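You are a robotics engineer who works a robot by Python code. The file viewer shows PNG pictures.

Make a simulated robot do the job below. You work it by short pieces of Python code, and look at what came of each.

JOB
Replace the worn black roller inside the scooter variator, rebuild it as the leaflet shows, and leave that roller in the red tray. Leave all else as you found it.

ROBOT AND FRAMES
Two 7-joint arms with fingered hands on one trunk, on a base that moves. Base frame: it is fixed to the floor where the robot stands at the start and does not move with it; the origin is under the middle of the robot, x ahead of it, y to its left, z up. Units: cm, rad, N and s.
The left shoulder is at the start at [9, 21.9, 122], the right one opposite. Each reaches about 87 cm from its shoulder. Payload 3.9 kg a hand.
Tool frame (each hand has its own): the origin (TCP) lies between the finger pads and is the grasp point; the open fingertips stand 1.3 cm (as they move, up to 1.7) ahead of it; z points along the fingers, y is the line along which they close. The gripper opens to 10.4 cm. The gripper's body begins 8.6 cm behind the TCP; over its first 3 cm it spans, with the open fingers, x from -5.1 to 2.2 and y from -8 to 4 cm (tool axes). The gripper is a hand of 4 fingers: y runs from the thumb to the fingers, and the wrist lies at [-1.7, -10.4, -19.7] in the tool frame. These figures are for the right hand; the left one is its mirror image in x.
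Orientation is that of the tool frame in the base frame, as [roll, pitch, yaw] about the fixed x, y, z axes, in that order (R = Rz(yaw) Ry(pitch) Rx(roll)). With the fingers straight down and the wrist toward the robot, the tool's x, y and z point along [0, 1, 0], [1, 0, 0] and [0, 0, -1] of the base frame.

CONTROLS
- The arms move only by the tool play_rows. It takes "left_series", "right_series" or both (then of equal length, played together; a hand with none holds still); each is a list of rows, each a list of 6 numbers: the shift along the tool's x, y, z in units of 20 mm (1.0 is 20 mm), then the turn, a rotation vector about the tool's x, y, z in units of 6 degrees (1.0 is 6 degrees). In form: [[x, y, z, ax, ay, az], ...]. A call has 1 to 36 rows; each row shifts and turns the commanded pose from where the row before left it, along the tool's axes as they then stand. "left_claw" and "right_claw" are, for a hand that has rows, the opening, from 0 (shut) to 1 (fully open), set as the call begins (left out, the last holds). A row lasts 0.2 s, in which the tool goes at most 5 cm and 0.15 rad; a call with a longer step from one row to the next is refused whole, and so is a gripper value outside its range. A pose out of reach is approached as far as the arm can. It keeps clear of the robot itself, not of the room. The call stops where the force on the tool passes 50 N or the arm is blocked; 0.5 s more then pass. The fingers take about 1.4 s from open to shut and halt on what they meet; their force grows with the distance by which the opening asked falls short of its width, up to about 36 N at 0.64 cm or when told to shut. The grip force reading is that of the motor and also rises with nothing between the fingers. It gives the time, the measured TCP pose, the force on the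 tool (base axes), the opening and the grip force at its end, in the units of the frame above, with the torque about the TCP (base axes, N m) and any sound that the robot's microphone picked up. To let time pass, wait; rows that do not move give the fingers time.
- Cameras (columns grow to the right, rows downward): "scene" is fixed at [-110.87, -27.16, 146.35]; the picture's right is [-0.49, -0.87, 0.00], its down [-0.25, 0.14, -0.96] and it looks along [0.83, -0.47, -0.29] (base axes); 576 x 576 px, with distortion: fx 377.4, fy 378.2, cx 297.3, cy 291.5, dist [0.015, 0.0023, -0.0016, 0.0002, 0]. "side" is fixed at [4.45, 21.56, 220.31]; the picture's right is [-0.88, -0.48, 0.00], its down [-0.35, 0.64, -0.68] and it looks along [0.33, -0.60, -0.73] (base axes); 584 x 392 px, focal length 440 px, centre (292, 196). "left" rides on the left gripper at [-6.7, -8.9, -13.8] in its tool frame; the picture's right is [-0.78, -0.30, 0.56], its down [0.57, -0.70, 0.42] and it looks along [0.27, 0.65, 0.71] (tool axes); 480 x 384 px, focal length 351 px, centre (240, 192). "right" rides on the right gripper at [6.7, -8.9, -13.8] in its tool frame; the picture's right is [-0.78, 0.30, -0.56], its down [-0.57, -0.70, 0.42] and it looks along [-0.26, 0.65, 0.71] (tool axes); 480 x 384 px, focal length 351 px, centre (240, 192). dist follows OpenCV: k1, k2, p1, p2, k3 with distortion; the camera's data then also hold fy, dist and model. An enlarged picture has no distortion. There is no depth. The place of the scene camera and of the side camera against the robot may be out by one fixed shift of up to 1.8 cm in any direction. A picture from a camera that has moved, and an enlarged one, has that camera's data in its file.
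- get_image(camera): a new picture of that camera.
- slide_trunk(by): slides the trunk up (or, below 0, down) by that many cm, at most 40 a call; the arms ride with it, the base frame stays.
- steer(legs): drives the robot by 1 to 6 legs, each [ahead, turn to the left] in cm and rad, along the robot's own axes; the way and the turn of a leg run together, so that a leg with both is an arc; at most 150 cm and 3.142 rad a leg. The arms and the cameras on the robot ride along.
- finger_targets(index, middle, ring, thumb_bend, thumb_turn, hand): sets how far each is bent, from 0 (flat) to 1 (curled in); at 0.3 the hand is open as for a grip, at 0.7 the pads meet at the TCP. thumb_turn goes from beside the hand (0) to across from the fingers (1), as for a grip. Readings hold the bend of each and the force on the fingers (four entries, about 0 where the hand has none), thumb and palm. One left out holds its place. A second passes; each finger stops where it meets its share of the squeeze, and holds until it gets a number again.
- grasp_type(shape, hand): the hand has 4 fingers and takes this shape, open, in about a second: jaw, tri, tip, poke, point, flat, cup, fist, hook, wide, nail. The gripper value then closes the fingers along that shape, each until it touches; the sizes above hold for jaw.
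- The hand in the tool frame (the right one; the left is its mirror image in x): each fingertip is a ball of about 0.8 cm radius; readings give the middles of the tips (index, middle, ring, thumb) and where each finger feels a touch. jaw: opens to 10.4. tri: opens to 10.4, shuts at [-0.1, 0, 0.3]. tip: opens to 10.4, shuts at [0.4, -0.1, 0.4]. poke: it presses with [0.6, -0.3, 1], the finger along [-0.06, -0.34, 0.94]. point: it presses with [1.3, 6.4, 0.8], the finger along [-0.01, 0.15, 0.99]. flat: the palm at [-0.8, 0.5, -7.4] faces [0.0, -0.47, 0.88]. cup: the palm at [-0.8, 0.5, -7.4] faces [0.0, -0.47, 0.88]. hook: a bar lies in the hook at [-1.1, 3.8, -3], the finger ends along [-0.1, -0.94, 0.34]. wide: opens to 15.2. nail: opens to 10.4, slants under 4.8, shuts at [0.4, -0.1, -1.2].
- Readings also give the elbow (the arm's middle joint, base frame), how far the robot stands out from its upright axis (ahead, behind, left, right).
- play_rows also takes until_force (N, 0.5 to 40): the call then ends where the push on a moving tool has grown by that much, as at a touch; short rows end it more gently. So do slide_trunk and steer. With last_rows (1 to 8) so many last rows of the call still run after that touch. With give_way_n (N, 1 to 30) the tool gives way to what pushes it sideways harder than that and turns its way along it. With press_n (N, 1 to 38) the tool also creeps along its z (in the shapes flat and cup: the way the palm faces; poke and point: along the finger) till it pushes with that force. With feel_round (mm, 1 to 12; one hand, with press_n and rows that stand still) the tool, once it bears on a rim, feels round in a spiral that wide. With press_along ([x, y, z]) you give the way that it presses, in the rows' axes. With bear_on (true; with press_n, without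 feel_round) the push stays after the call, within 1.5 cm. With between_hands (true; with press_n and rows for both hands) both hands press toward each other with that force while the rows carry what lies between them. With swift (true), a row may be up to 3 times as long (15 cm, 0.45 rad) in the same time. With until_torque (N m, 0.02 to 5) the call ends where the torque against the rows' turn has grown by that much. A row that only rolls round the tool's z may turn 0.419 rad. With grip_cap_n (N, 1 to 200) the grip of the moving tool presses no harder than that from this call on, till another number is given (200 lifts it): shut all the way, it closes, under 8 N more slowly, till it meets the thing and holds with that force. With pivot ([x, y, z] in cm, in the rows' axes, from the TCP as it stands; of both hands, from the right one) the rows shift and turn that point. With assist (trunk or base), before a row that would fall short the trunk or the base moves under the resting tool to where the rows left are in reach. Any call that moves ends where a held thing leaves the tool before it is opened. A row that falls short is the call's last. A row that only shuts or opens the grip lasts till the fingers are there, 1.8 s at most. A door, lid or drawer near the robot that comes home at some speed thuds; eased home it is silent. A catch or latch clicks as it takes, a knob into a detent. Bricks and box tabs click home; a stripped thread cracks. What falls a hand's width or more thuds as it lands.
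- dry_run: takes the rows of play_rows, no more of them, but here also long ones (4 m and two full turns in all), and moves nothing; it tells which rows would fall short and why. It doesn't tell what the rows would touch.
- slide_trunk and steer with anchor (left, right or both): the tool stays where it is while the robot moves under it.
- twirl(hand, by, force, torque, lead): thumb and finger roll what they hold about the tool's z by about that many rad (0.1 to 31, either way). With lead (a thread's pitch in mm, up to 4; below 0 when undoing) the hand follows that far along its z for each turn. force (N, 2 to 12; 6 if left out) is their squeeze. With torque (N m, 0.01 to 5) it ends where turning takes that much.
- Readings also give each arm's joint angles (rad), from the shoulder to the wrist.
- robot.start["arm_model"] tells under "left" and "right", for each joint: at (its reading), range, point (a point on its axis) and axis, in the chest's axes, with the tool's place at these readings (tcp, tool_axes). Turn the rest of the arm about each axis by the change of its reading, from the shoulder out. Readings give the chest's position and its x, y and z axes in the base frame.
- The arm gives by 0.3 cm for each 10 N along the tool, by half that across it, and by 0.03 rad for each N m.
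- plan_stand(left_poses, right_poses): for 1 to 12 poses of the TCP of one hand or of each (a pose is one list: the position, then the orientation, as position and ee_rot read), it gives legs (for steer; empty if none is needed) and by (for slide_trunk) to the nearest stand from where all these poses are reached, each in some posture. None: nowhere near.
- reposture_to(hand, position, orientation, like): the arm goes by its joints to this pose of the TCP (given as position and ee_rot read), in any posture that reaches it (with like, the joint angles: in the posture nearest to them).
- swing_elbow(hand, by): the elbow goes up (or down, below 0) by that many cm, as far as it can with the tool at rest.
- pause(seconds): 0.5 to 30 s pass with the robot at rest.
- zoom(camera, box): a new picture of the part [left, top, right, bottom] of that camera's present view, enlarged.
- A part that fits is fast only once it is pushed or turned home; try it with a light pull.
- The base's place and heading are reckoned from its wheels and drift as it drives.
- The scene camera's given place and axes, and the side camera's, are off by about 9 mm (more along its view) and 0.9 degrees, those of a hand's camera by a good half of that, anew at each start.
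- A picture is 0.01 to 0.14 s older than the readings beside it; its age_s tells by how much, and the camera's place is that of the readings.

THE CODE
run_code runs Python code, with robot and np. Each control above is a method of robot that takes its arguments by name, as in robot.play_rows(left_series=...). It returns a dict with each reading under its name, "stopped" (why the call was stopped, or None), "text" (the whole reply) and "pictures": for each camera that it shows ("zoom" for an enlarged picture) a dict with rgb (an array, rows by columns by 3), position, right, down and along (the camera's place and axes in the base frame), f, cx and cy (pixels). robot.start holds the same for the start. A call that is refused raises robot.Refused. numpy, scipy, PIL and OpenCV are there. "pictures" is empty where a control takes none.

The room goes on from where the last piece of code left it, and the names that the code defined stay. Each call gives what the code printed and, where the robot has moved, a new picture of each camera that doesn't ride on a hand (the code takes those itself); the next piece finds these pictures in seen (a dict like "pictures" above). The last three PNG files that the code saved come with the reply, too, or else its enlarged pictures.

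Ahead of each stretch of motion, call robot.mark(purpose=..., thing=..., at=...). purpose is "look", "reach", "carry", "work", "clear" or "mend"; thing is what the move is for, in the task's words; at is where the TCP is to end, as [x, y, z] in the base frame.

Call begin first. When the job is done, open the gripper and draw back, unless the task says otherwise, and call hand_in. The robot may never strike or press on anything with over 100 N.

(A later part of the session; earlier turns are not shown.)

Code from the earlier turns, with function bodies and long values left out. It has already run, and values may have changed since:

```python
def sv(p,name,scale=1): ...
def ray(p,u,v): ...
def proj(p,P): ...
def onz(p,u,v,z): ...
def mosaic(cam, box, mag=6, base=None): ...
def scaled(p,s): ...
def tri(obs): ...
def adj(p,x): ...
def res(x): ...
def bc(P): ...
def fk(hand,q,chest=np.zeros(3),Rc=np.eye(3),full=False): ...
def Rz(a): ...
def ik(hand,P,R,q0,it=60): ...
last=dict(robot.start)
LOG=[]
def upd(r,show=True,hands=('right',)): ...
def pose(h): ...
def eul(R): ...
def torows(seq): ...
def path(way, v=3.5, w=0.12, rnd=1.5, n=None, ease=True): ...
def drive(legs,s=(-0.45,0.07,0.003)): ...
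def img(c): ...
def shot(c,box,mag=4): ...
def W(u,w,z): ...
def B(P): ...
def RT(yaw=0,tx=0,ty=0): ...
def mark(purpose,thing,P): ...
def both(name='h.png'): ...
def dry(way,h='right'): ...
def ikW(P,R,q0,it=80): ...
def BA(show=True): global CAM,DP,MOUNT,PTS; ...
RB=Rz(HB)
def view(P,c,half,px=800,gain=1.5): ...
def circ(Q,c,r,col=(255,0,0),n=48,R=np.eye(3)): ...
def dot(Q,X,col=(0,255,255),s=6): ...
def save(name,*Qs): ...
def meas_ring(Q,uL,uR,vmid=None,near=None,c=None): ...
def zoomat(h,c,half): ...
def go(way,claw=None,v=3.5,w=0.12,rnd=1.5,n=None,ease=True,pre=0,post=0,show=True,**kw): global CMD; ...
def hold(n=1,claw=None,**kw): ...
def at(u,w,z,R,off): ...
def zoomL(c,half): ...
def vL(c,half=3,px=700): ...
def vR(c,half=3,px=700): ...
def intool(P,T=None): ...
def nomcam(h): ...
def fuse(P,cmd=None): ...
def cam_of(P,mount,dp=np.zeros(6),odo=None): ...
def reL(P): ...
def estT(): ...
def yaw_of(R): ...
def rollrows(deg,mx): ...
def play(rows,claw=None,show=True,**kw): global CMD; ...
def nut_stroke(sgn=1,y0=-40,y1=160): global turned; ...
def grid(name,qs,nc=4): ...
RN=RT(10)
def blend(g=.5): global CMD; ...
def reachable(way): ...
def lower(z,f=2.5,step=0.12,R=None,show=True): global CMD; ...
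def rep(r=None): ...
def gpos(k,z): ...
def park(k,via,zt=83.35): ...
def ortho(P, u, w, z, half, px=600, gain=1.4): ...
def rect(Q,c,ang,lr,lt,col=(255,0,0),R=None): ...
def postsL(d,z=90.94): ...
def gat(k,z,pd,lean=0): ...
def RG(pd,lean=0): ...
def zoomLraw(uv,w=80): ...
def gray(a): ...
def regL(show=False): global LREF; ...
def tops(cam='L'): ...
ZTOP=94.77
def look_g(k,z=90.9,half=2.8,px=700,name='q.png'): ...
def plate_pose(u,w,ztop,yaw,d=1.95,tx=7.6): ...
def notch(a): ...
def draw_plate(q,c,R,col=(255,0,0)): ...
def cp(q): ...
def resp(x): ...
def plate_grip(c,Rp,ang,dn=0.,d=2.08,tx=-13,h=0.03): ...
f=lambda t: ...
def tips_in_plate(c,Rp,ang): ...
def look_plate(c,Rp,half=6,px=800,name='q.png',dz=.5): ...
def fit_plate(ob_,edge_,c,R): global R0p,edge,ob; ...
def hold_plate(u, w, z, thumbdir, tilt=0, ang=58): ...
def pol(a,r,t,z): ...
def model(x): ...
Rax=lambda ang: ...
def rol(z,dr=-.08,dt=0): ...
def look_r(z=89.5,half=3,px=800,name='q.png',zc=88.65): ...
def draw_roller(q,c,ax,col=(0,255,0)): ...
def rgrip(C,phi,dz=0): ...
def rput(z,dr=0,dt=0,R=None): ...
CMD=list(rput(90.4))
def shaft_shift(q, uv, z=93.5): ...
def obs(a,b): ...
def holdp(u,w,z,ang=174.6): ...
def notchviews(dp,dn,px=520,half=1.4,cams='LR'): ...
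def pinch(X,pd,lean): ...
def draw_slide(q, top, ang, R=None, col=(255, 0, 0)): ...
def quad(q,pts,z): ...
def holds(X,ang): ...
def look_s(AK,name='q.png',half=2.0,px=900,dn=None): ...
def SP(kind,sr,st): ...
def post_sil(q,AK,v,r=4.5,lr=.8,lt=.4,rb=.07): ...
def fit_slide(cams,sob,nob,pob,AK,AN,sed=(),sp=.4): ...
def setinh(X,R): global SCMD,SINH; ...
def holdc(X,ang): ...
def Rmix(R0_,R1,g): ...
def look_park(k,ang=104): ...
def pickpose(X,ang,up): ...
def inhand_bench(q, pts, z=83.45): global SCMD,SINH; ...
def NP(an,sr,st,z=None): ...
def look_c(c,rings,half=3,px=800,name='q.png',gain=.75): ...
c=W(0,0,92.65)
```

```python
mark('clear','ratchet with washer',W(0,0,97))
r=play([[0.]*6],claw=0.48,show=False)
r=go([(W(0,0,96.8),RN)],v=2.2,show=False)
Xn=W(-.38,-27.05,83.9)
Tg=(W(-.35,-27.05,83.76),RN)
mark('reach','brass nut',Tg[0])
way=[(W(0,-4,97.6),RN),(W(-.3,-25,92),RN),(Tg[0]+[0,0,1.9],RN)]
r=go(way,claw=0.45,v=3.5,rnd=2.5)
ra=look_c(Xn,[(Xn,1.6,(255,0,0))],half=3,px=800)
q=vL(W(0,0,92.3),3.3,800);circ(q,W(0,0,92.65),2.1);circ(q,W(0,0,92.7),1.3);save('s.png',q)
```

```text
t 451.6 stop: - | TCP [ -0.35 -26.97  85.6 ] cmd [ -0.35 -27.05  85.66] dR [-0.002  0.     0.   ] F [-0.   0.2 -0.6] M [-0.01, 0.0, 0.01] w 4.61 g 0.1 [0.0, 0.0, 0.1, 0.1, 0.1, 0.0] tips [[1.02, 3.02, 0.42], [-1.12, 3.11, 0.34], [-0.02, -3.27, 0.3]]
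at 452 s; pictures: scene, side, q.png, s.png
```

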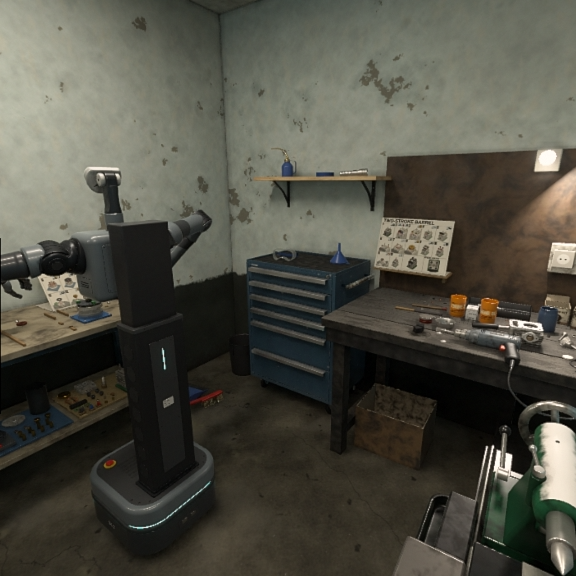

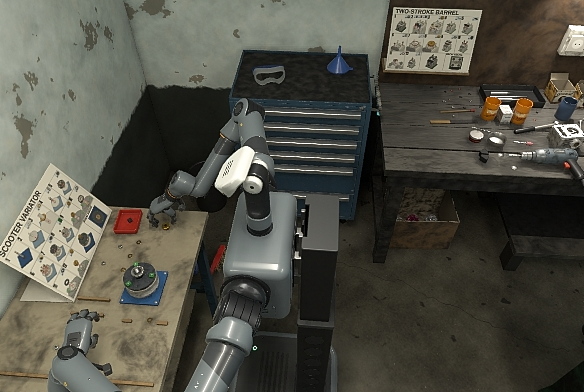

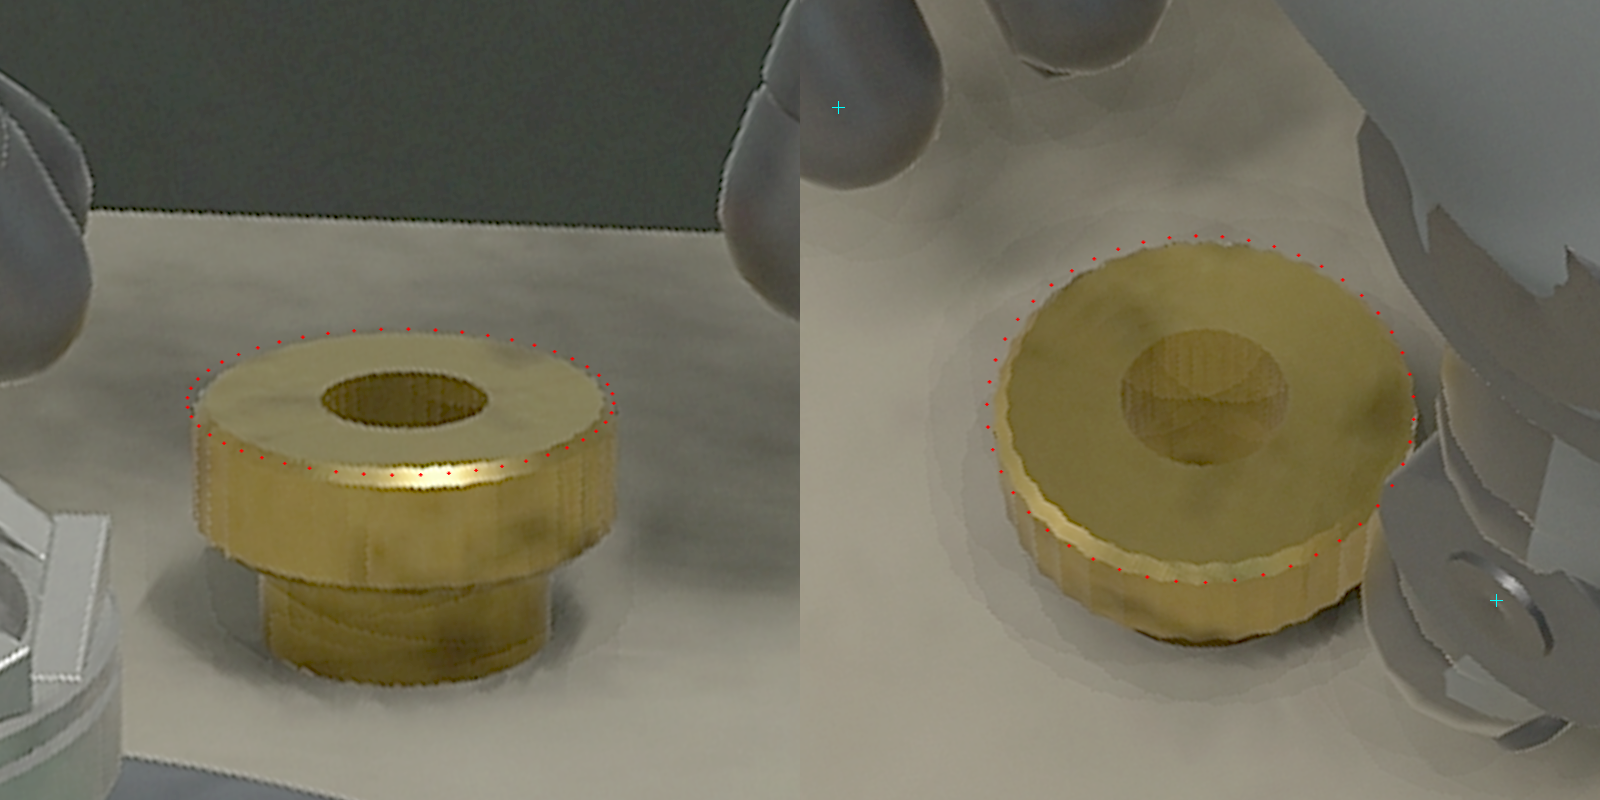

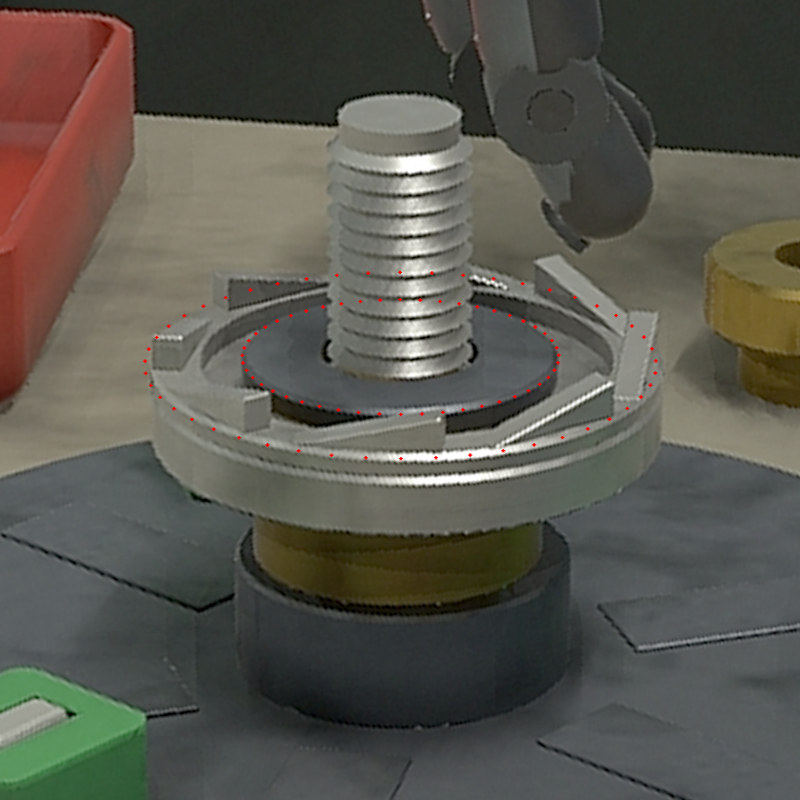

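```python
print(Tg, Xn)
rep()
```

```text
(array([101.66926384, -49.91562622,  83.76      ]), array([[-0.58495767,  0.81106382,  0.        ],
       [ 0.81106382,  0.58495767,  0.        ],
       [ 0.        ,  0.        , -1.        ]])) [101.64225428 -49.92868315  83.9       ]
t 451.6 stop: - | TCP [ -0.35 -26.97  85.6 ] cmd [ -0.35 -27.05  85.66] dR [-0.002  0.     0.   ] F [-0.   0.2 -0.6] M [-0.01, 0.0, 0.01] w 4.61 g 0.1 [0.0, 0.0, 0.1, 0.1, 0.1, 0.0] tips [[1.02, 3.02, 0.42], [-1.12, 3.11, 0.34], [-0.02, -3.27, 0.3]]
at 452 s; pictures: none, as the robot has not moved
```

```python
mark('reach','brass nut',Tg[0])
go([Tg],v=0.9)
r=play([[0.]*6]*3,claw=0,grip_cap_n=10)
raw=look_c(W(-.38,-27.06,83.5),[(W(-.40,-27.07,83.9),1.6,(255,0,0))],half=4,px=700)
```

```text
t 452.9 stop: - | TCP [ -0.34 -27.12  83.77] cmd [ -0.35 -27.05  83.76] dR [-0.002  0.001  0.   ] F [ 0.3  0.2 -0.8] M [0.01, 0.03, 0.0] w 4.61 g 0.1 [0.0, 0.0, 0.0, 0.0, 0.0, 0.1] tips [[1.02, 3.02, 0.42], [-1.12, 3.11, 0.34], [-0.02, -3.27, 0.3]]
t 454.9 stop: - | TCP [ -0.33 -27.12  83.77] cmd [ -0.35 -27.05  83.76] dR [-0.002  0.001  0.   ] F [-0.3 -0.5  0.3] M [0.02, -0.01, 0.01] w 2.41 g 10.1 [4.7, 4.9, 0.0, 0.1, 9.5, 0.1] tips [[0.9, 2.01, 0.39], [-1.07, 1.87, 0.37], [0.05, -2.14, 0.26]]
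at 455 s; pictures: scene, side, q.png
```

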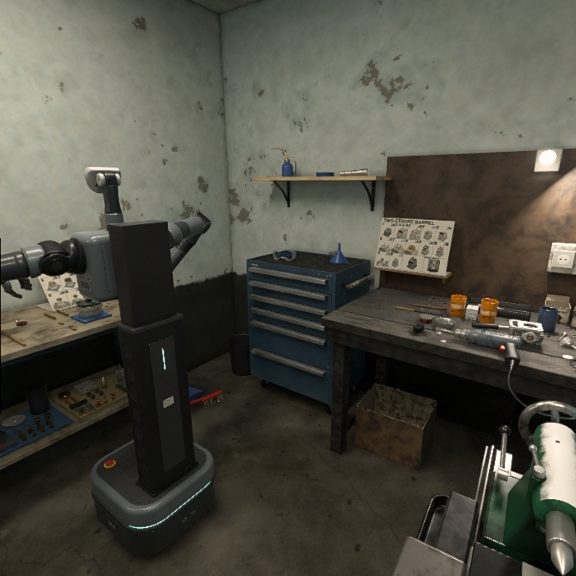

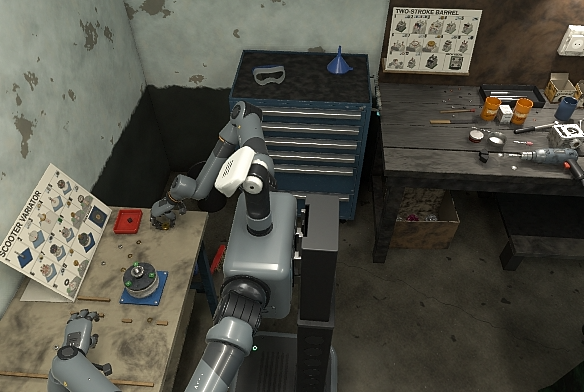

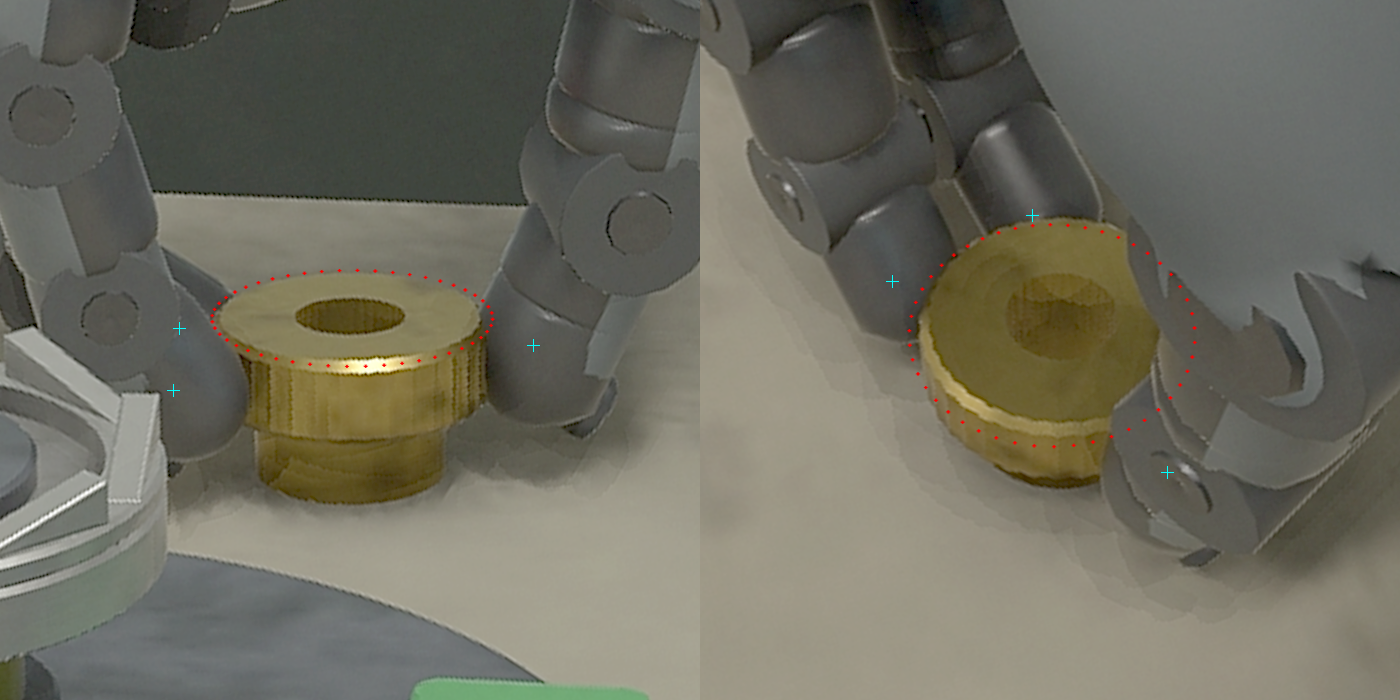

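```python
way=[(W(-.35,-27.0,88),RT(10)),(W(-.3,-20,96.5),RT(50)),(W(-.1,-7,99.5),RT(115)),(W(0,0,98.3),RT(155)),(W(0,0,97.1),RT(160))]
print(reachable(way))
seq=path([tuple(CMD)]+way,3.0,0.13,1.5,None,True);print(len(seq))
```

```text
True
25
at 455 s; pictures: scene, side
```

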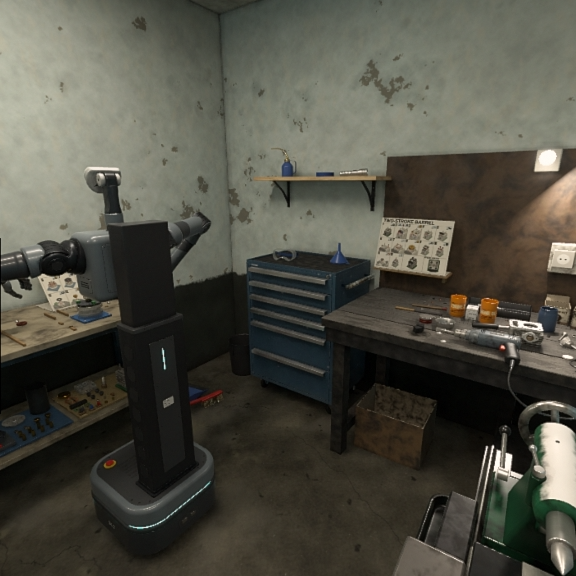

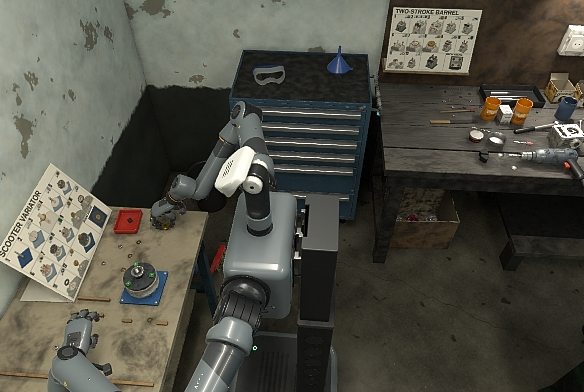

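```python
P0,R0n=estT();nut_t=R0n.T@(W(-.40,-27.07,83.9)-P0);print(nut_t)
mark('carry','brass nut',W(0,0,95.2))
go(way,v=3.0,w=0.13)
P,R=estT();c=P+R@nut_t;print(B(c))
raw=look_c(W(0,0,95.6),[(c,1.6,(255,0,0)),(c,.62,(255,0,0)),(c-[0,0,1.9],1.1,(255,255,0)),(W(0,0,94.77),.5,(0,255,0))],half=3.5,px=800)
```

```text
[ 0.05697576 -0.06481442 -0.13218497]
t 460.2 stop: - | TCP [ 0.15  0.09 97.06] cmd [ 0.  -0.  97.1] dR [-0.005 -0.001 -0.002] F [-1.3  1.5 -0.8] M [-0.02, -0.02, -0.01] w 2.4 g 10.1 [4.8, 5.1, 0.0, 0.0, 9.4, 0.0] tips [[0.9, 2.01, 0.39], [-1.16, 1.84, 0.44], [0.18, -2.2, 0.24]]
[ 0.19356868  0.01207032 97.19658158]
at 460 s; pictures: scene, side, q.png
```

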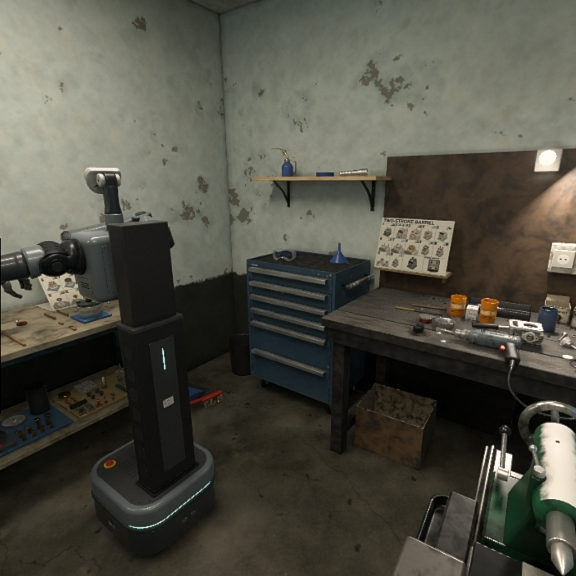

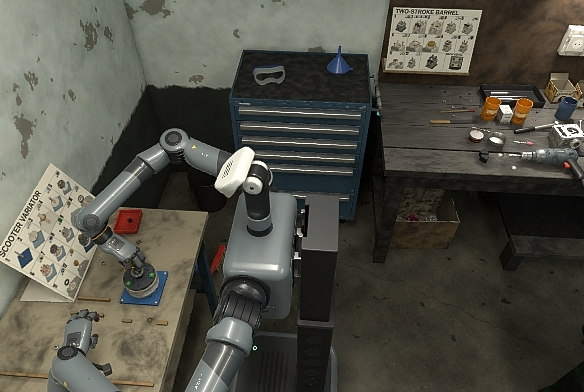

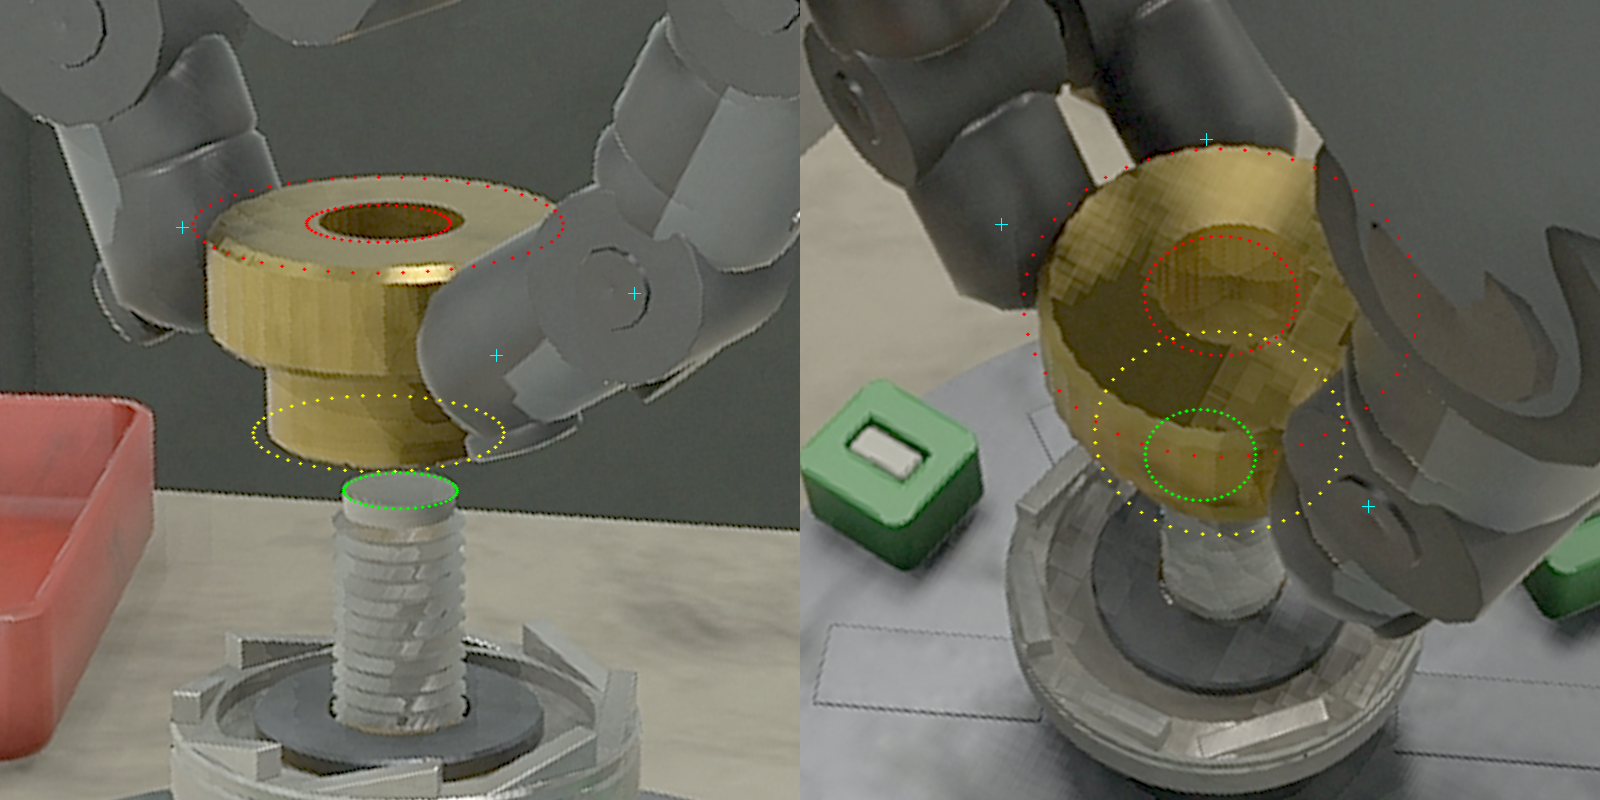

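```python
r=go([(W(-0.02,0.08,96.75),RT(160)),(W(-0.02,0.08,96.25),RT(160))],v=0.2,rnd=0.1,until_force=3)
P,R=estT();c=P+R@nut_t;print(B(c))
raw=look_c(W(0,0,95.2),[(W(0,0,B(c)[2]),1.6,(255,0,0)),(W(0,0,B(c)[2]),.62,(255,0,0)),(W(0,0,B(c)[2]-1.9),1.05,(255,255,0)),(W(0,0,92.7),.6,(0,255,0))],half=3.5,px=800)
```

```text
t 462.0 stop: - | TCP [ 0.01  0.07 96.2 ] cmd [-0.02  0.08 96.25] dR [-0.005 -0.001 -0.004] F [ 0.5  0.1 -0.6] M [0.01, 0.01, -0.02] w 2.3 g 10.1 [4.6, 5.4, 0.0, 0.0, 9.5, 0.0] tips [[0.9, 2.01, 0.39], [-1.05, 1.88, 0.36], [0.13, -2.18, 0.28]]
[ 0.05214969 -0.00028497 96.33201697]
at 462 s; pictures: scene, side, q.png
```

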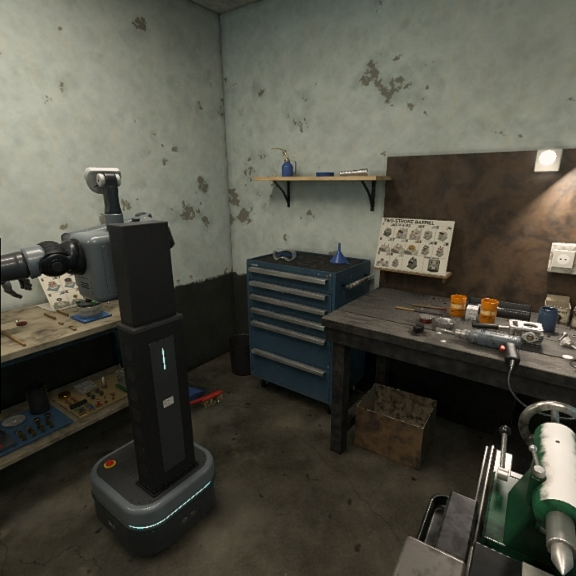

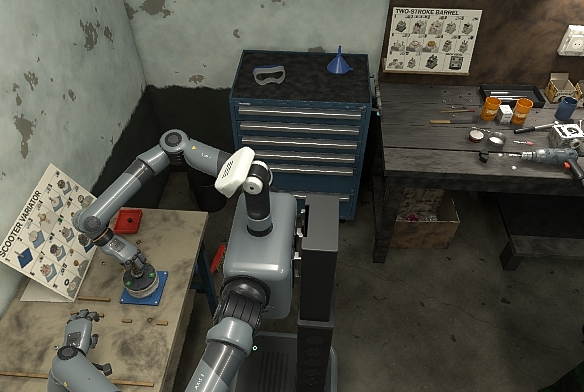

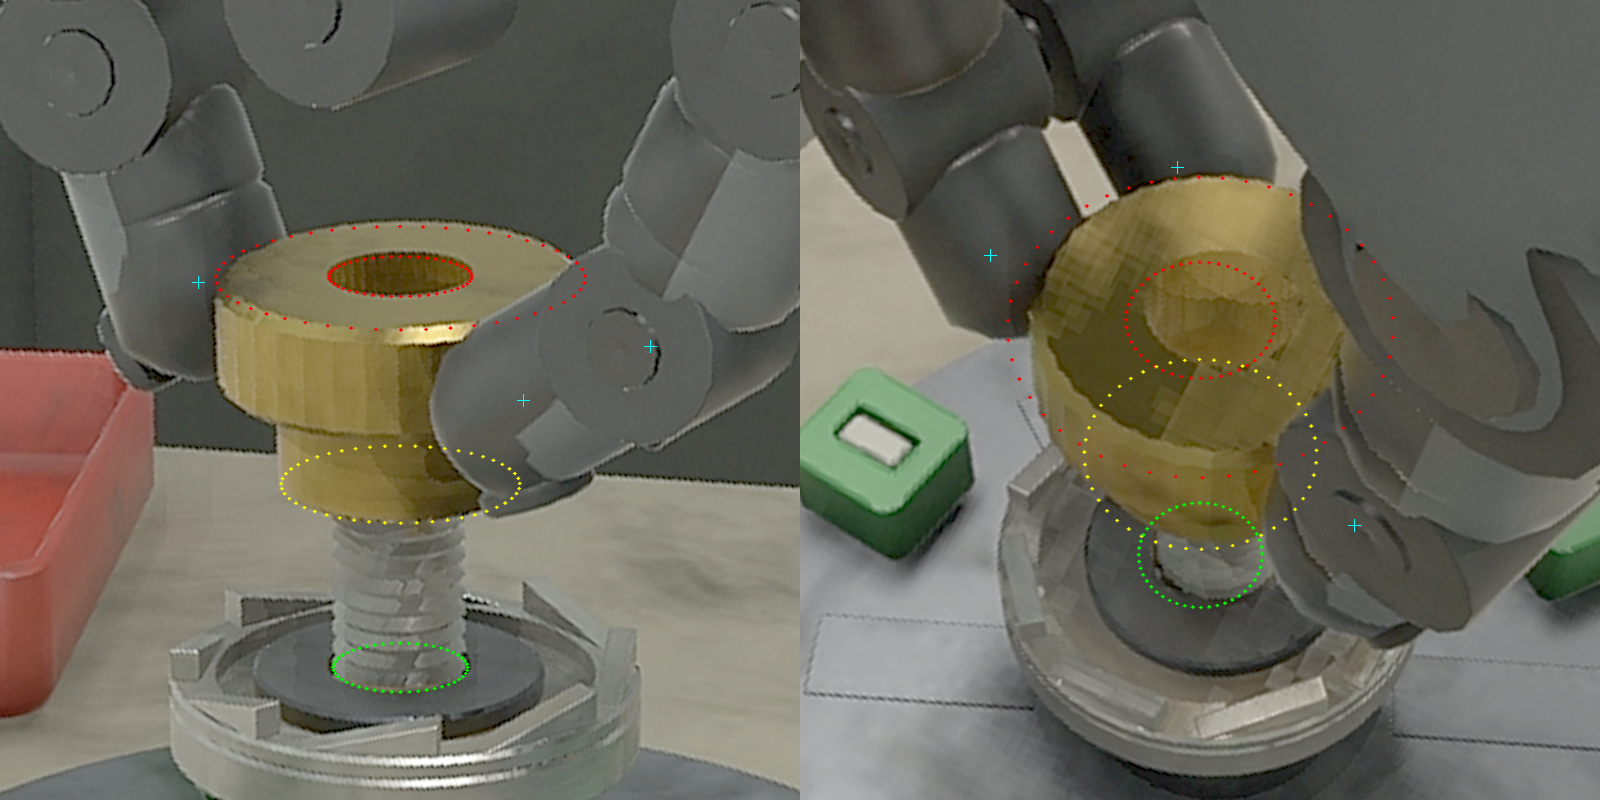

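```python
r=lower(95.05,f=2.5,step=0.13)
P,R=estT();c=P+R@nut_t;print(B(c))
def lookn(zt=None,name='q.png'):
    P,R=estT();zt=zt or B(P+R@nut_t)[2]
    return look_c(W(0,0,94.4),[(W(0,0,zt),1.6,(255,0,0)),(W(0,0,zt),.62,(255,0,0)),(W(0,0,zt-1.9),1.05,(255,255,0)),(W(0,0,92.7),1.05,(0,255,0))],half=3.2,px=800,name=name)
raw=lookn()
```

```text
t 464.7 stop: stopped in row 10 (right hand): the force on the tool changed by as much as | TCP [ 0.03  0.06 95.21] cmd [-0.02  0.08 95.21] dR [-0.004 -0.001 -0.005] F [-0.6 -0.3 -1. ] M [-0.01, -0.01, 0.0] w 2.3 g 10.3 [4.7, 6.3, 0.0, 0.1, 10.2, 0.0] tips [[0.82, 1.9, 0.42], [-1.08, 1.75, 0.38], [-0.01, -2.27, 0.32]]
[ 0.07137354 -0.01385479 95.33997189]
at 465 s; pictures: scene, side, q.png
```

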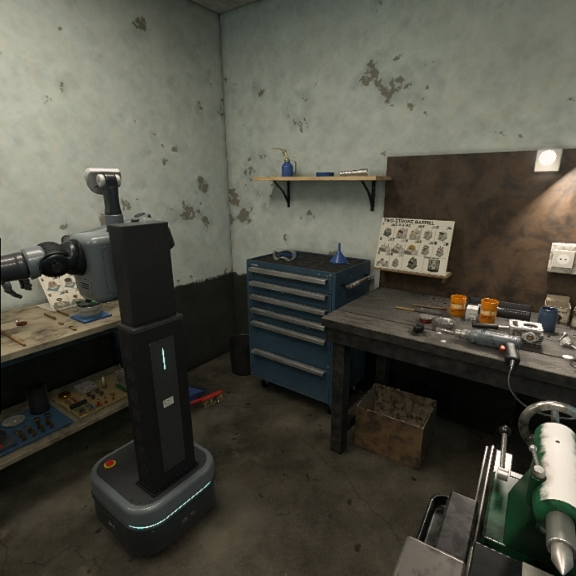

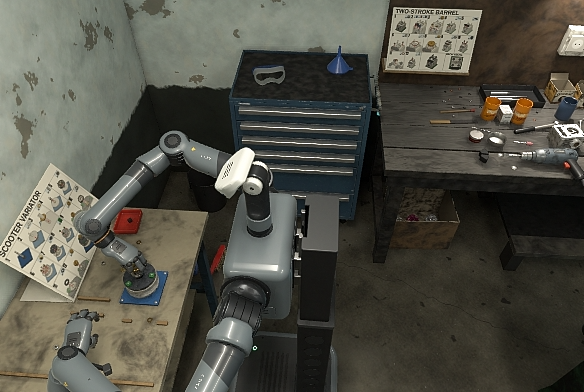

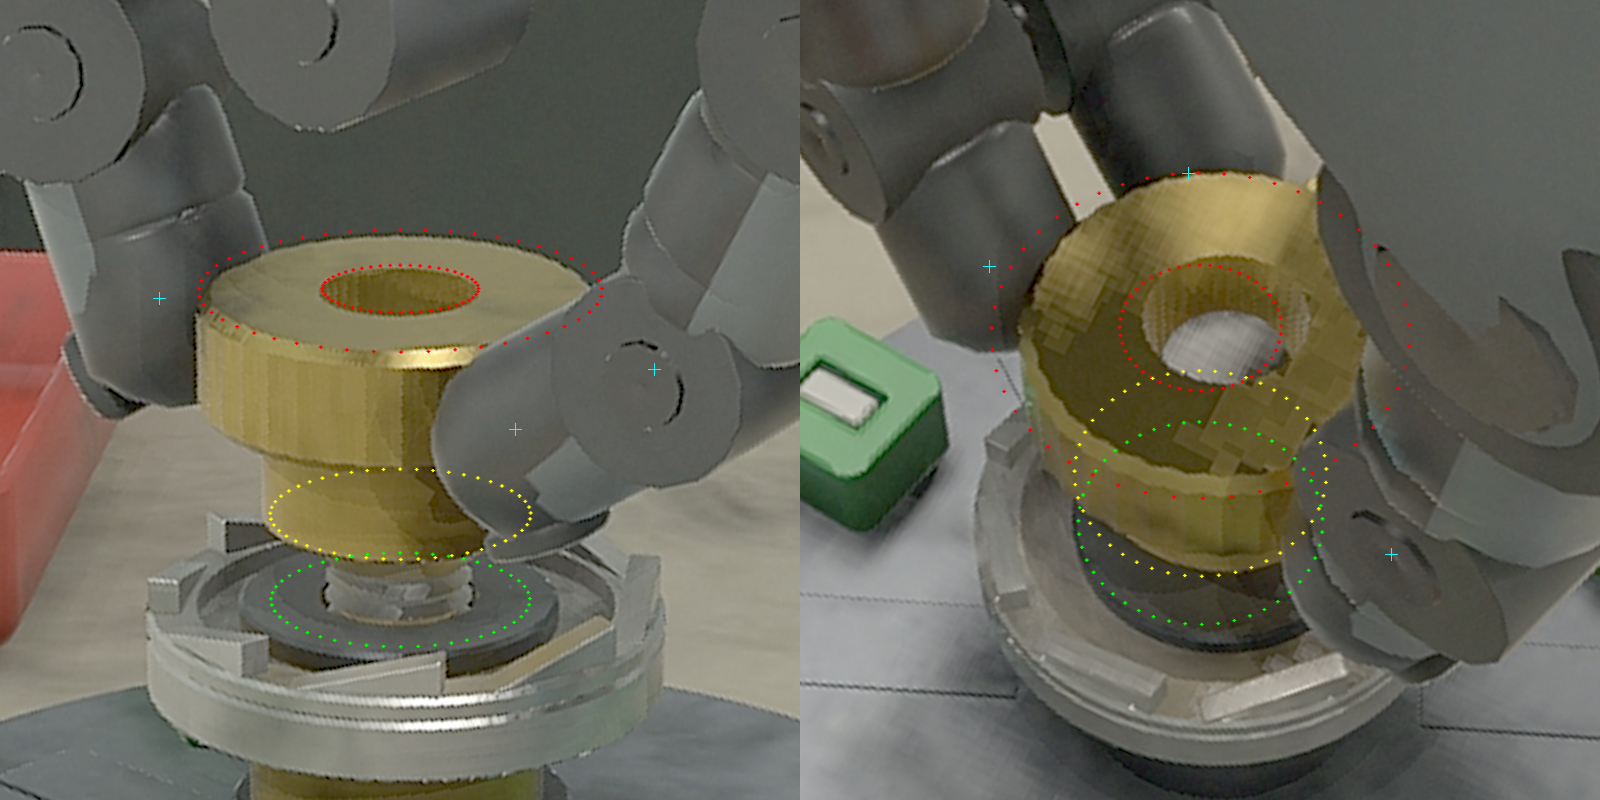

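```python
mark('work','brass nut',W(0,0,94.5))
P,R=estT();pv=R.T@(W(0,0,B(P)[2])-P);print(pv)
r=play(rollrows(-205,13),press_n=2.5,until_torque=0.35,pivot=[float(pv[0]),float(pv[1]),0.])
turned=-205
raw=lookn(95.32)
```

```text
[0.06824585 0.00729524 0.00022035]
t 470.3 stop: - | TCP [ 0.    0.19 95.11] cmd [ 0.    0.19 95.11] dR [0. 0. 0.] F [-1.5  2.4  1.8] M [0.06, -0.01, -0.01] w 2.41 g 10.0 [4.6, 6.3, 0.1, 0.0, 10.2, 0.0] tips [[0.82, 1.9, 0.42], [-1.06, 1.82, 0.42], [-0.01, -2.27, 0.32]]
   ['right hand out of reach, approached as far as the arm can: row 11 (row 11: joint 3, 5 at its end (1 is at the shoulder); short by 0.0 cm and 0.192 rad)']
at 470 s; pictures: scene, side, q.png
```

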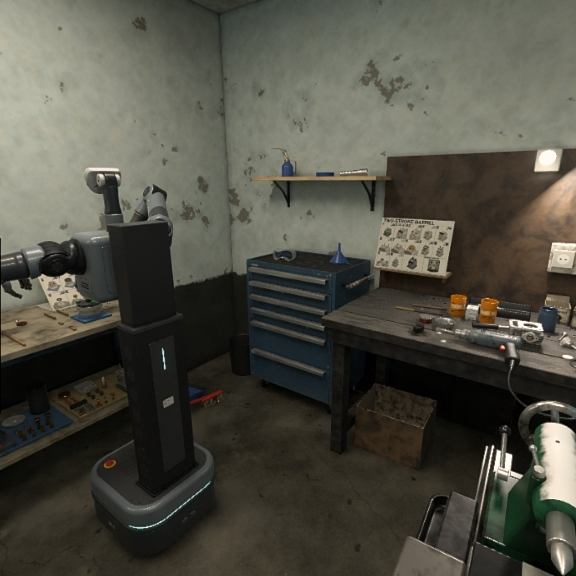

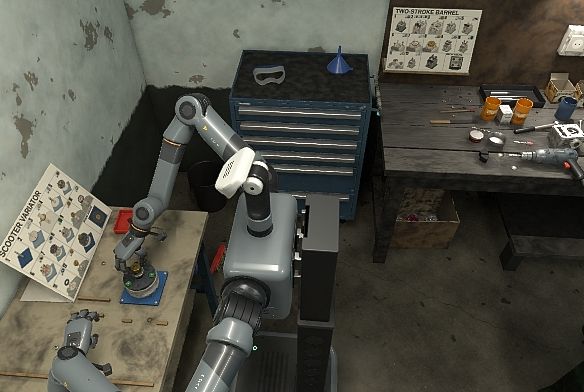

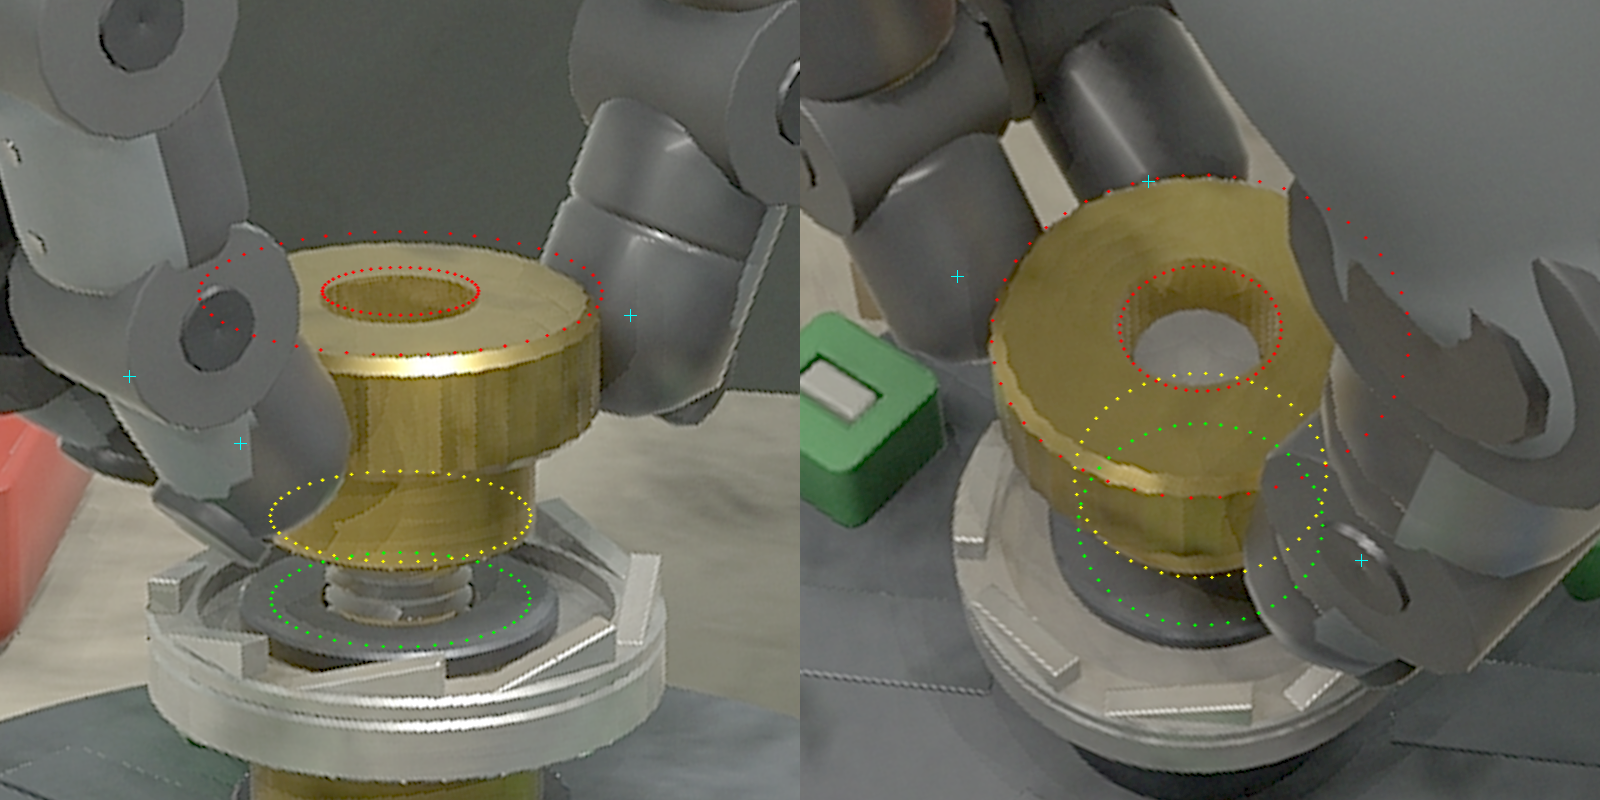

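```python
def yawnow():
    R=estT()[1];y=RB.T@R[:,1];return np.degrees(np.arctan2(y[1],y[0]))
print(yawnow(), RB.T@estT()[1][:,2])
print([k for k in last.keys()])
print(last['text'])
print([j['range'] for j in robot.start['arm_model']['right']['joints']] if 'joints' in robot.start['arm_model']['right'] else robot.start['arm_model']['right'])
```

```text
43.64048321889614 [-0.00092061  0.0068655  -0.99997601]
['stopped', 'text', 'time', 'left_position', 'left_ee_rot', 'left_contact_force', 'left_moment', 'left_grip_width', 'left_grasp_force', 'left_shape', 'left_bend', 'left_finger forces', 'left_fingertips', 'left_joint angles', 'left_elbow', 'right_position', 'right_ee_rot', 'right_contact_force', 'right_moment', 'right_grip_width', 'right_grasp_force', 'right_shape', 'right_bend', 'right_finger forces', 'right_fingertips', 'right_joint angles', 'right_elbow', 'trunk travel left (down, up)', 'robot x, y, heading', 'stands out', 'chest position', 'chest axes', 'pictures', 'arm_model', "left joints allow a turn about the tool's z of", "right joints allow a turn about the tool's z of", 'left_mean force', 'right_mean force', 'fingers rolled', 'strokes', 'right_touch', 'stopped in row 8 (right hand)', 'stopped in row 6 (right hand)', 'stopped in row 7 (right hand)', 'stopped in row 4 (right hand)', 'stopped in row 11 (right hand)', 'stopped in row 9 (right hand)', 'stopped in row 2 (right hand)', 'stopped in row 5 (right hand)', 'stopped in row 10 (right hand)', 'right hand out of reach, approached as far as the arm can']
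time: 470.3
left_position: [81.94, -2.06, 100.34]
left_ee_rot: [2.574, -0.002, 0.74]
left_contact_force: [-0.3, -0.6, -0.1]
left_moment: [0.0, 0.0, 0.0]
left_grip_width: 3.14
left_grasp_force: 0.0
left_shape: jaw
left_bend: [0.58, 0.58, 0.58, 0.58, 1.0]
left_finger forces: [0.1, 0.0, 0.1, 0.0, 0.1, 0.1]
left_fingertips: [[-0.93, 2.27, 0.41], [1.07, 2.37, 0.41], [3.22, 2.37, 0.01], [-0.02, -2.49, 0.4]]
left_joint angles: [0.408, 1.438, -0.445, 1.936, 2.532, -0.794, -1.222]
left_elbow: [35.98, 11.07, 117.56]
right_position: [90.15, -25.27, 95.06]
right_ee_rot: [3.138, -0.005, 2.782]
right_contact_force: [-2.4, 1.5, 1.8]
right_moment: [0.06, -0.01, -0.01]
right_grip_width: 2.41
right_grasp_force: 10.0
right_shape: tri
right_bend: [0.61, 0.62, 1.0, 0.6, 1.0]
right_finger forces: [4.6, 6.3, 0.1, 0.0, 10.2, 0.0]
right_fingertips: [[0.82, 1.9, 0.42], [-1.06, 1.82, 0.42], [-3.05, -0.41, -6.53], [-0.01, -2.27, 0.32]]
right_touch: [[0.61, 1.43, 0.35], [-0.86, 1.41, 0.43], -, [-0.1, -1.62, 0.36]]
right_joint angles: [2.176, 0.993, -2.58, 2.133, -0.04, -0.133, 2.143]
right_elbow: [84.09, -59.9, 139.27]
right hand out of reach, approached as far as the arm can: row 11 (row 11: joint 3, 5 at its end (1 is at the shoulder); short by 0.0 cm and 0.192 rad)
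right joints allow a turn about the tool's z of: [0.0, -3.665]
trunk travel left (down, up): [-65.5, 28.5]
robot x, y, heading: [43.44, -41.11, 0.442]
stands out: [57.0, 24.1, 57.1, 41.8]
chest position: [43.1, -41.16, 120.46]
chest axes: [[0.9048, 0.4259, 0.0004], [-0.4259, 0.9048, -0.0006], [-0.0006, 0.0004, 1.0]]
{'at': [0.00035, 2.54539, -0.61558, 2.3829, 0.207, -0.09163, 2.10679], 'range': [[-1.15192, 2.96706], [-0.40143, 2.56563], [-2.56563, 2.56563], [0.03491, 2.51327], [-2.86234, 2.86234], [-2.00713, 2.00713], [-3.00197, 3.00197]], 'point': [[6.98, -15.35, 0.01], [6.98, -22.3, 0.01], [6.98, -27.17, 7.19], [9.41, -39.96, 22.97], [17.3, -41.28, 14.99], [34.55, -36.31, -0.91], [37.86, -36.31, -5.3]], 'axis': [[0.0, -0.9553, 0.2956], [-1.0, -0.0001, -0.0005], [-0.0003, -0.5614, 0.8275], [0.5772, 0.6757, 0.4586], [0.562, 0.0788, -0.8234], [0.6866, 0.5106, 0.5175], [0.6019, 0.0001, -0.7986]], 'slides': [False, False, False, False, False, False, False], 'tcp': [45.0, -34.63, -20.56], 'tool_axes': [[-0.0001, 1.0, 0.0001], [1.0, 0.0001, 0.0001], [0.0001, 0.0001, -1.0]]}
at 470 s; pictures: none, as the robot has not moved
```

```python
turned=-116
def dr(rows):
    r=robot.dry_run(right_series=rows);return r['text']
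print(dr(rollrows(-85,13)))
print('---');print(dr(rollrows(146,20)))
print('---');print(dr(rollrows(146,20)+rollrows(-240,13)))
print('---');print(dr(rollrows(200,20)+rollrows(-200,13)))
print('---');print(dr(rollrows(116,20)+rollrows(-200,13)))
print(np.round(B(np.array(last['right_elbow'])),1), np.round(B(np.array(last['chest position'])),1))
```

```text
every row is in reach
right fingertips at the last pose, as now bent (base frame): [[92.3, -25.2, 94.6], [91.8, -27.0, 94.6], [89.0, -28.2, 101.5], [88.1, -24.8, 94.7]]
---
every row is in reach
right fingertips at the last pose, as now bent (base frame): [[89.2, -27.1, 94.6], [88.1, -25.6, 94.6], [88.9, -22.7, 101.5], [92.1, -24.1, 94.7]]
---
every row is in reach
right fingertips at the last pose, as now bent (base frame): [[92.3, -25.5, 94.6], [91.5, -27.2, 94.6], [88.6, -28.0, 101.5], [88.3, -24.5, 94.7]]
---
every row is in reach
right fingertips at the last pose, as now bent (base frame): [[90.2, -23.3, 94.6], [92.0, -24.0, 94.6], [92.9, -26.8, 101.5], [89.5, -27.5, 94.7]]
---
every row is in reach
right fingertips at the last pose, as now bent (base frame): [[92.3, -25.1, 94.6], [91.8, -27.0, 94.6], [89.1, -28.2, 101.5], [88.1, -24.8, 94.7]]
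[-20.5 -28.4 139.3] [-49.3   6.3 120.5]
at 470 s; pictures: scene, side
```

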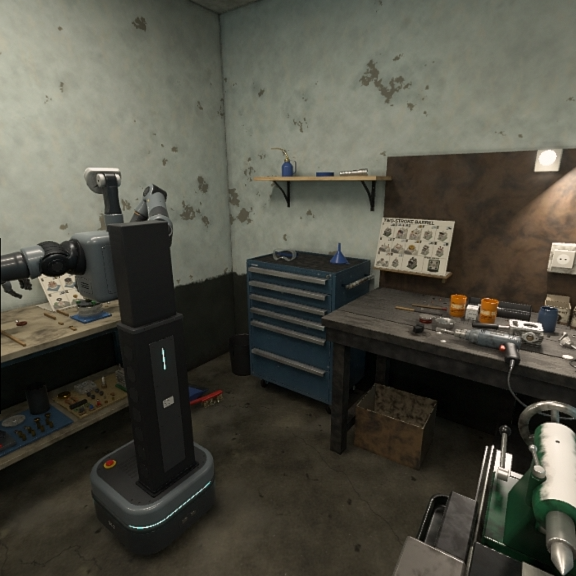

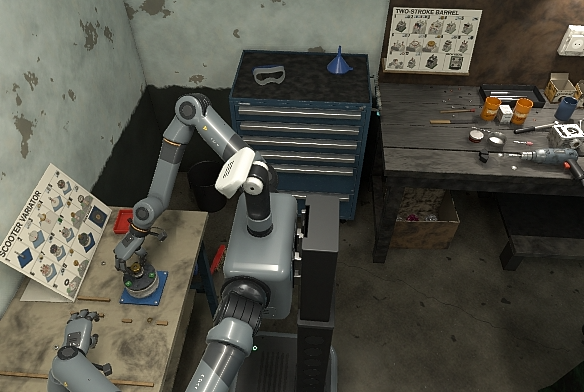

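```python
r=play(rollrows(-85,13),until_torque=0.35)
turned-=85
print(yawnow(),last['right_joint angles'],np.round(B(np.array(last['right_elbow'])),1))
raw=lookn(95.21)
```

```text
t 472.5 stop: - | TCP [ 0.06  0.06 95.05] cmd [ 0.    0.19 95.11] dR [-0.007 -0.001 -0.01 ] F [2.  3.7 0.7] M [-0.03, 0.0, -0.01] w 2.36 g 9.8 [5.5, 5.5, 0.0, 0.0, 9.6, 0.0] tips [[0.82, 1.9, 0.42], [-1.12, 1.89, 0.41], [0.12, -2.21, 0.21]]
-41.90661698734461 [1.995, 0.74, -2.046, 2.208, 1.258, -1.346, 2.594] [-15.3 -21.7 135.6]
at 472 s; pictures: scene, side, q.png
```

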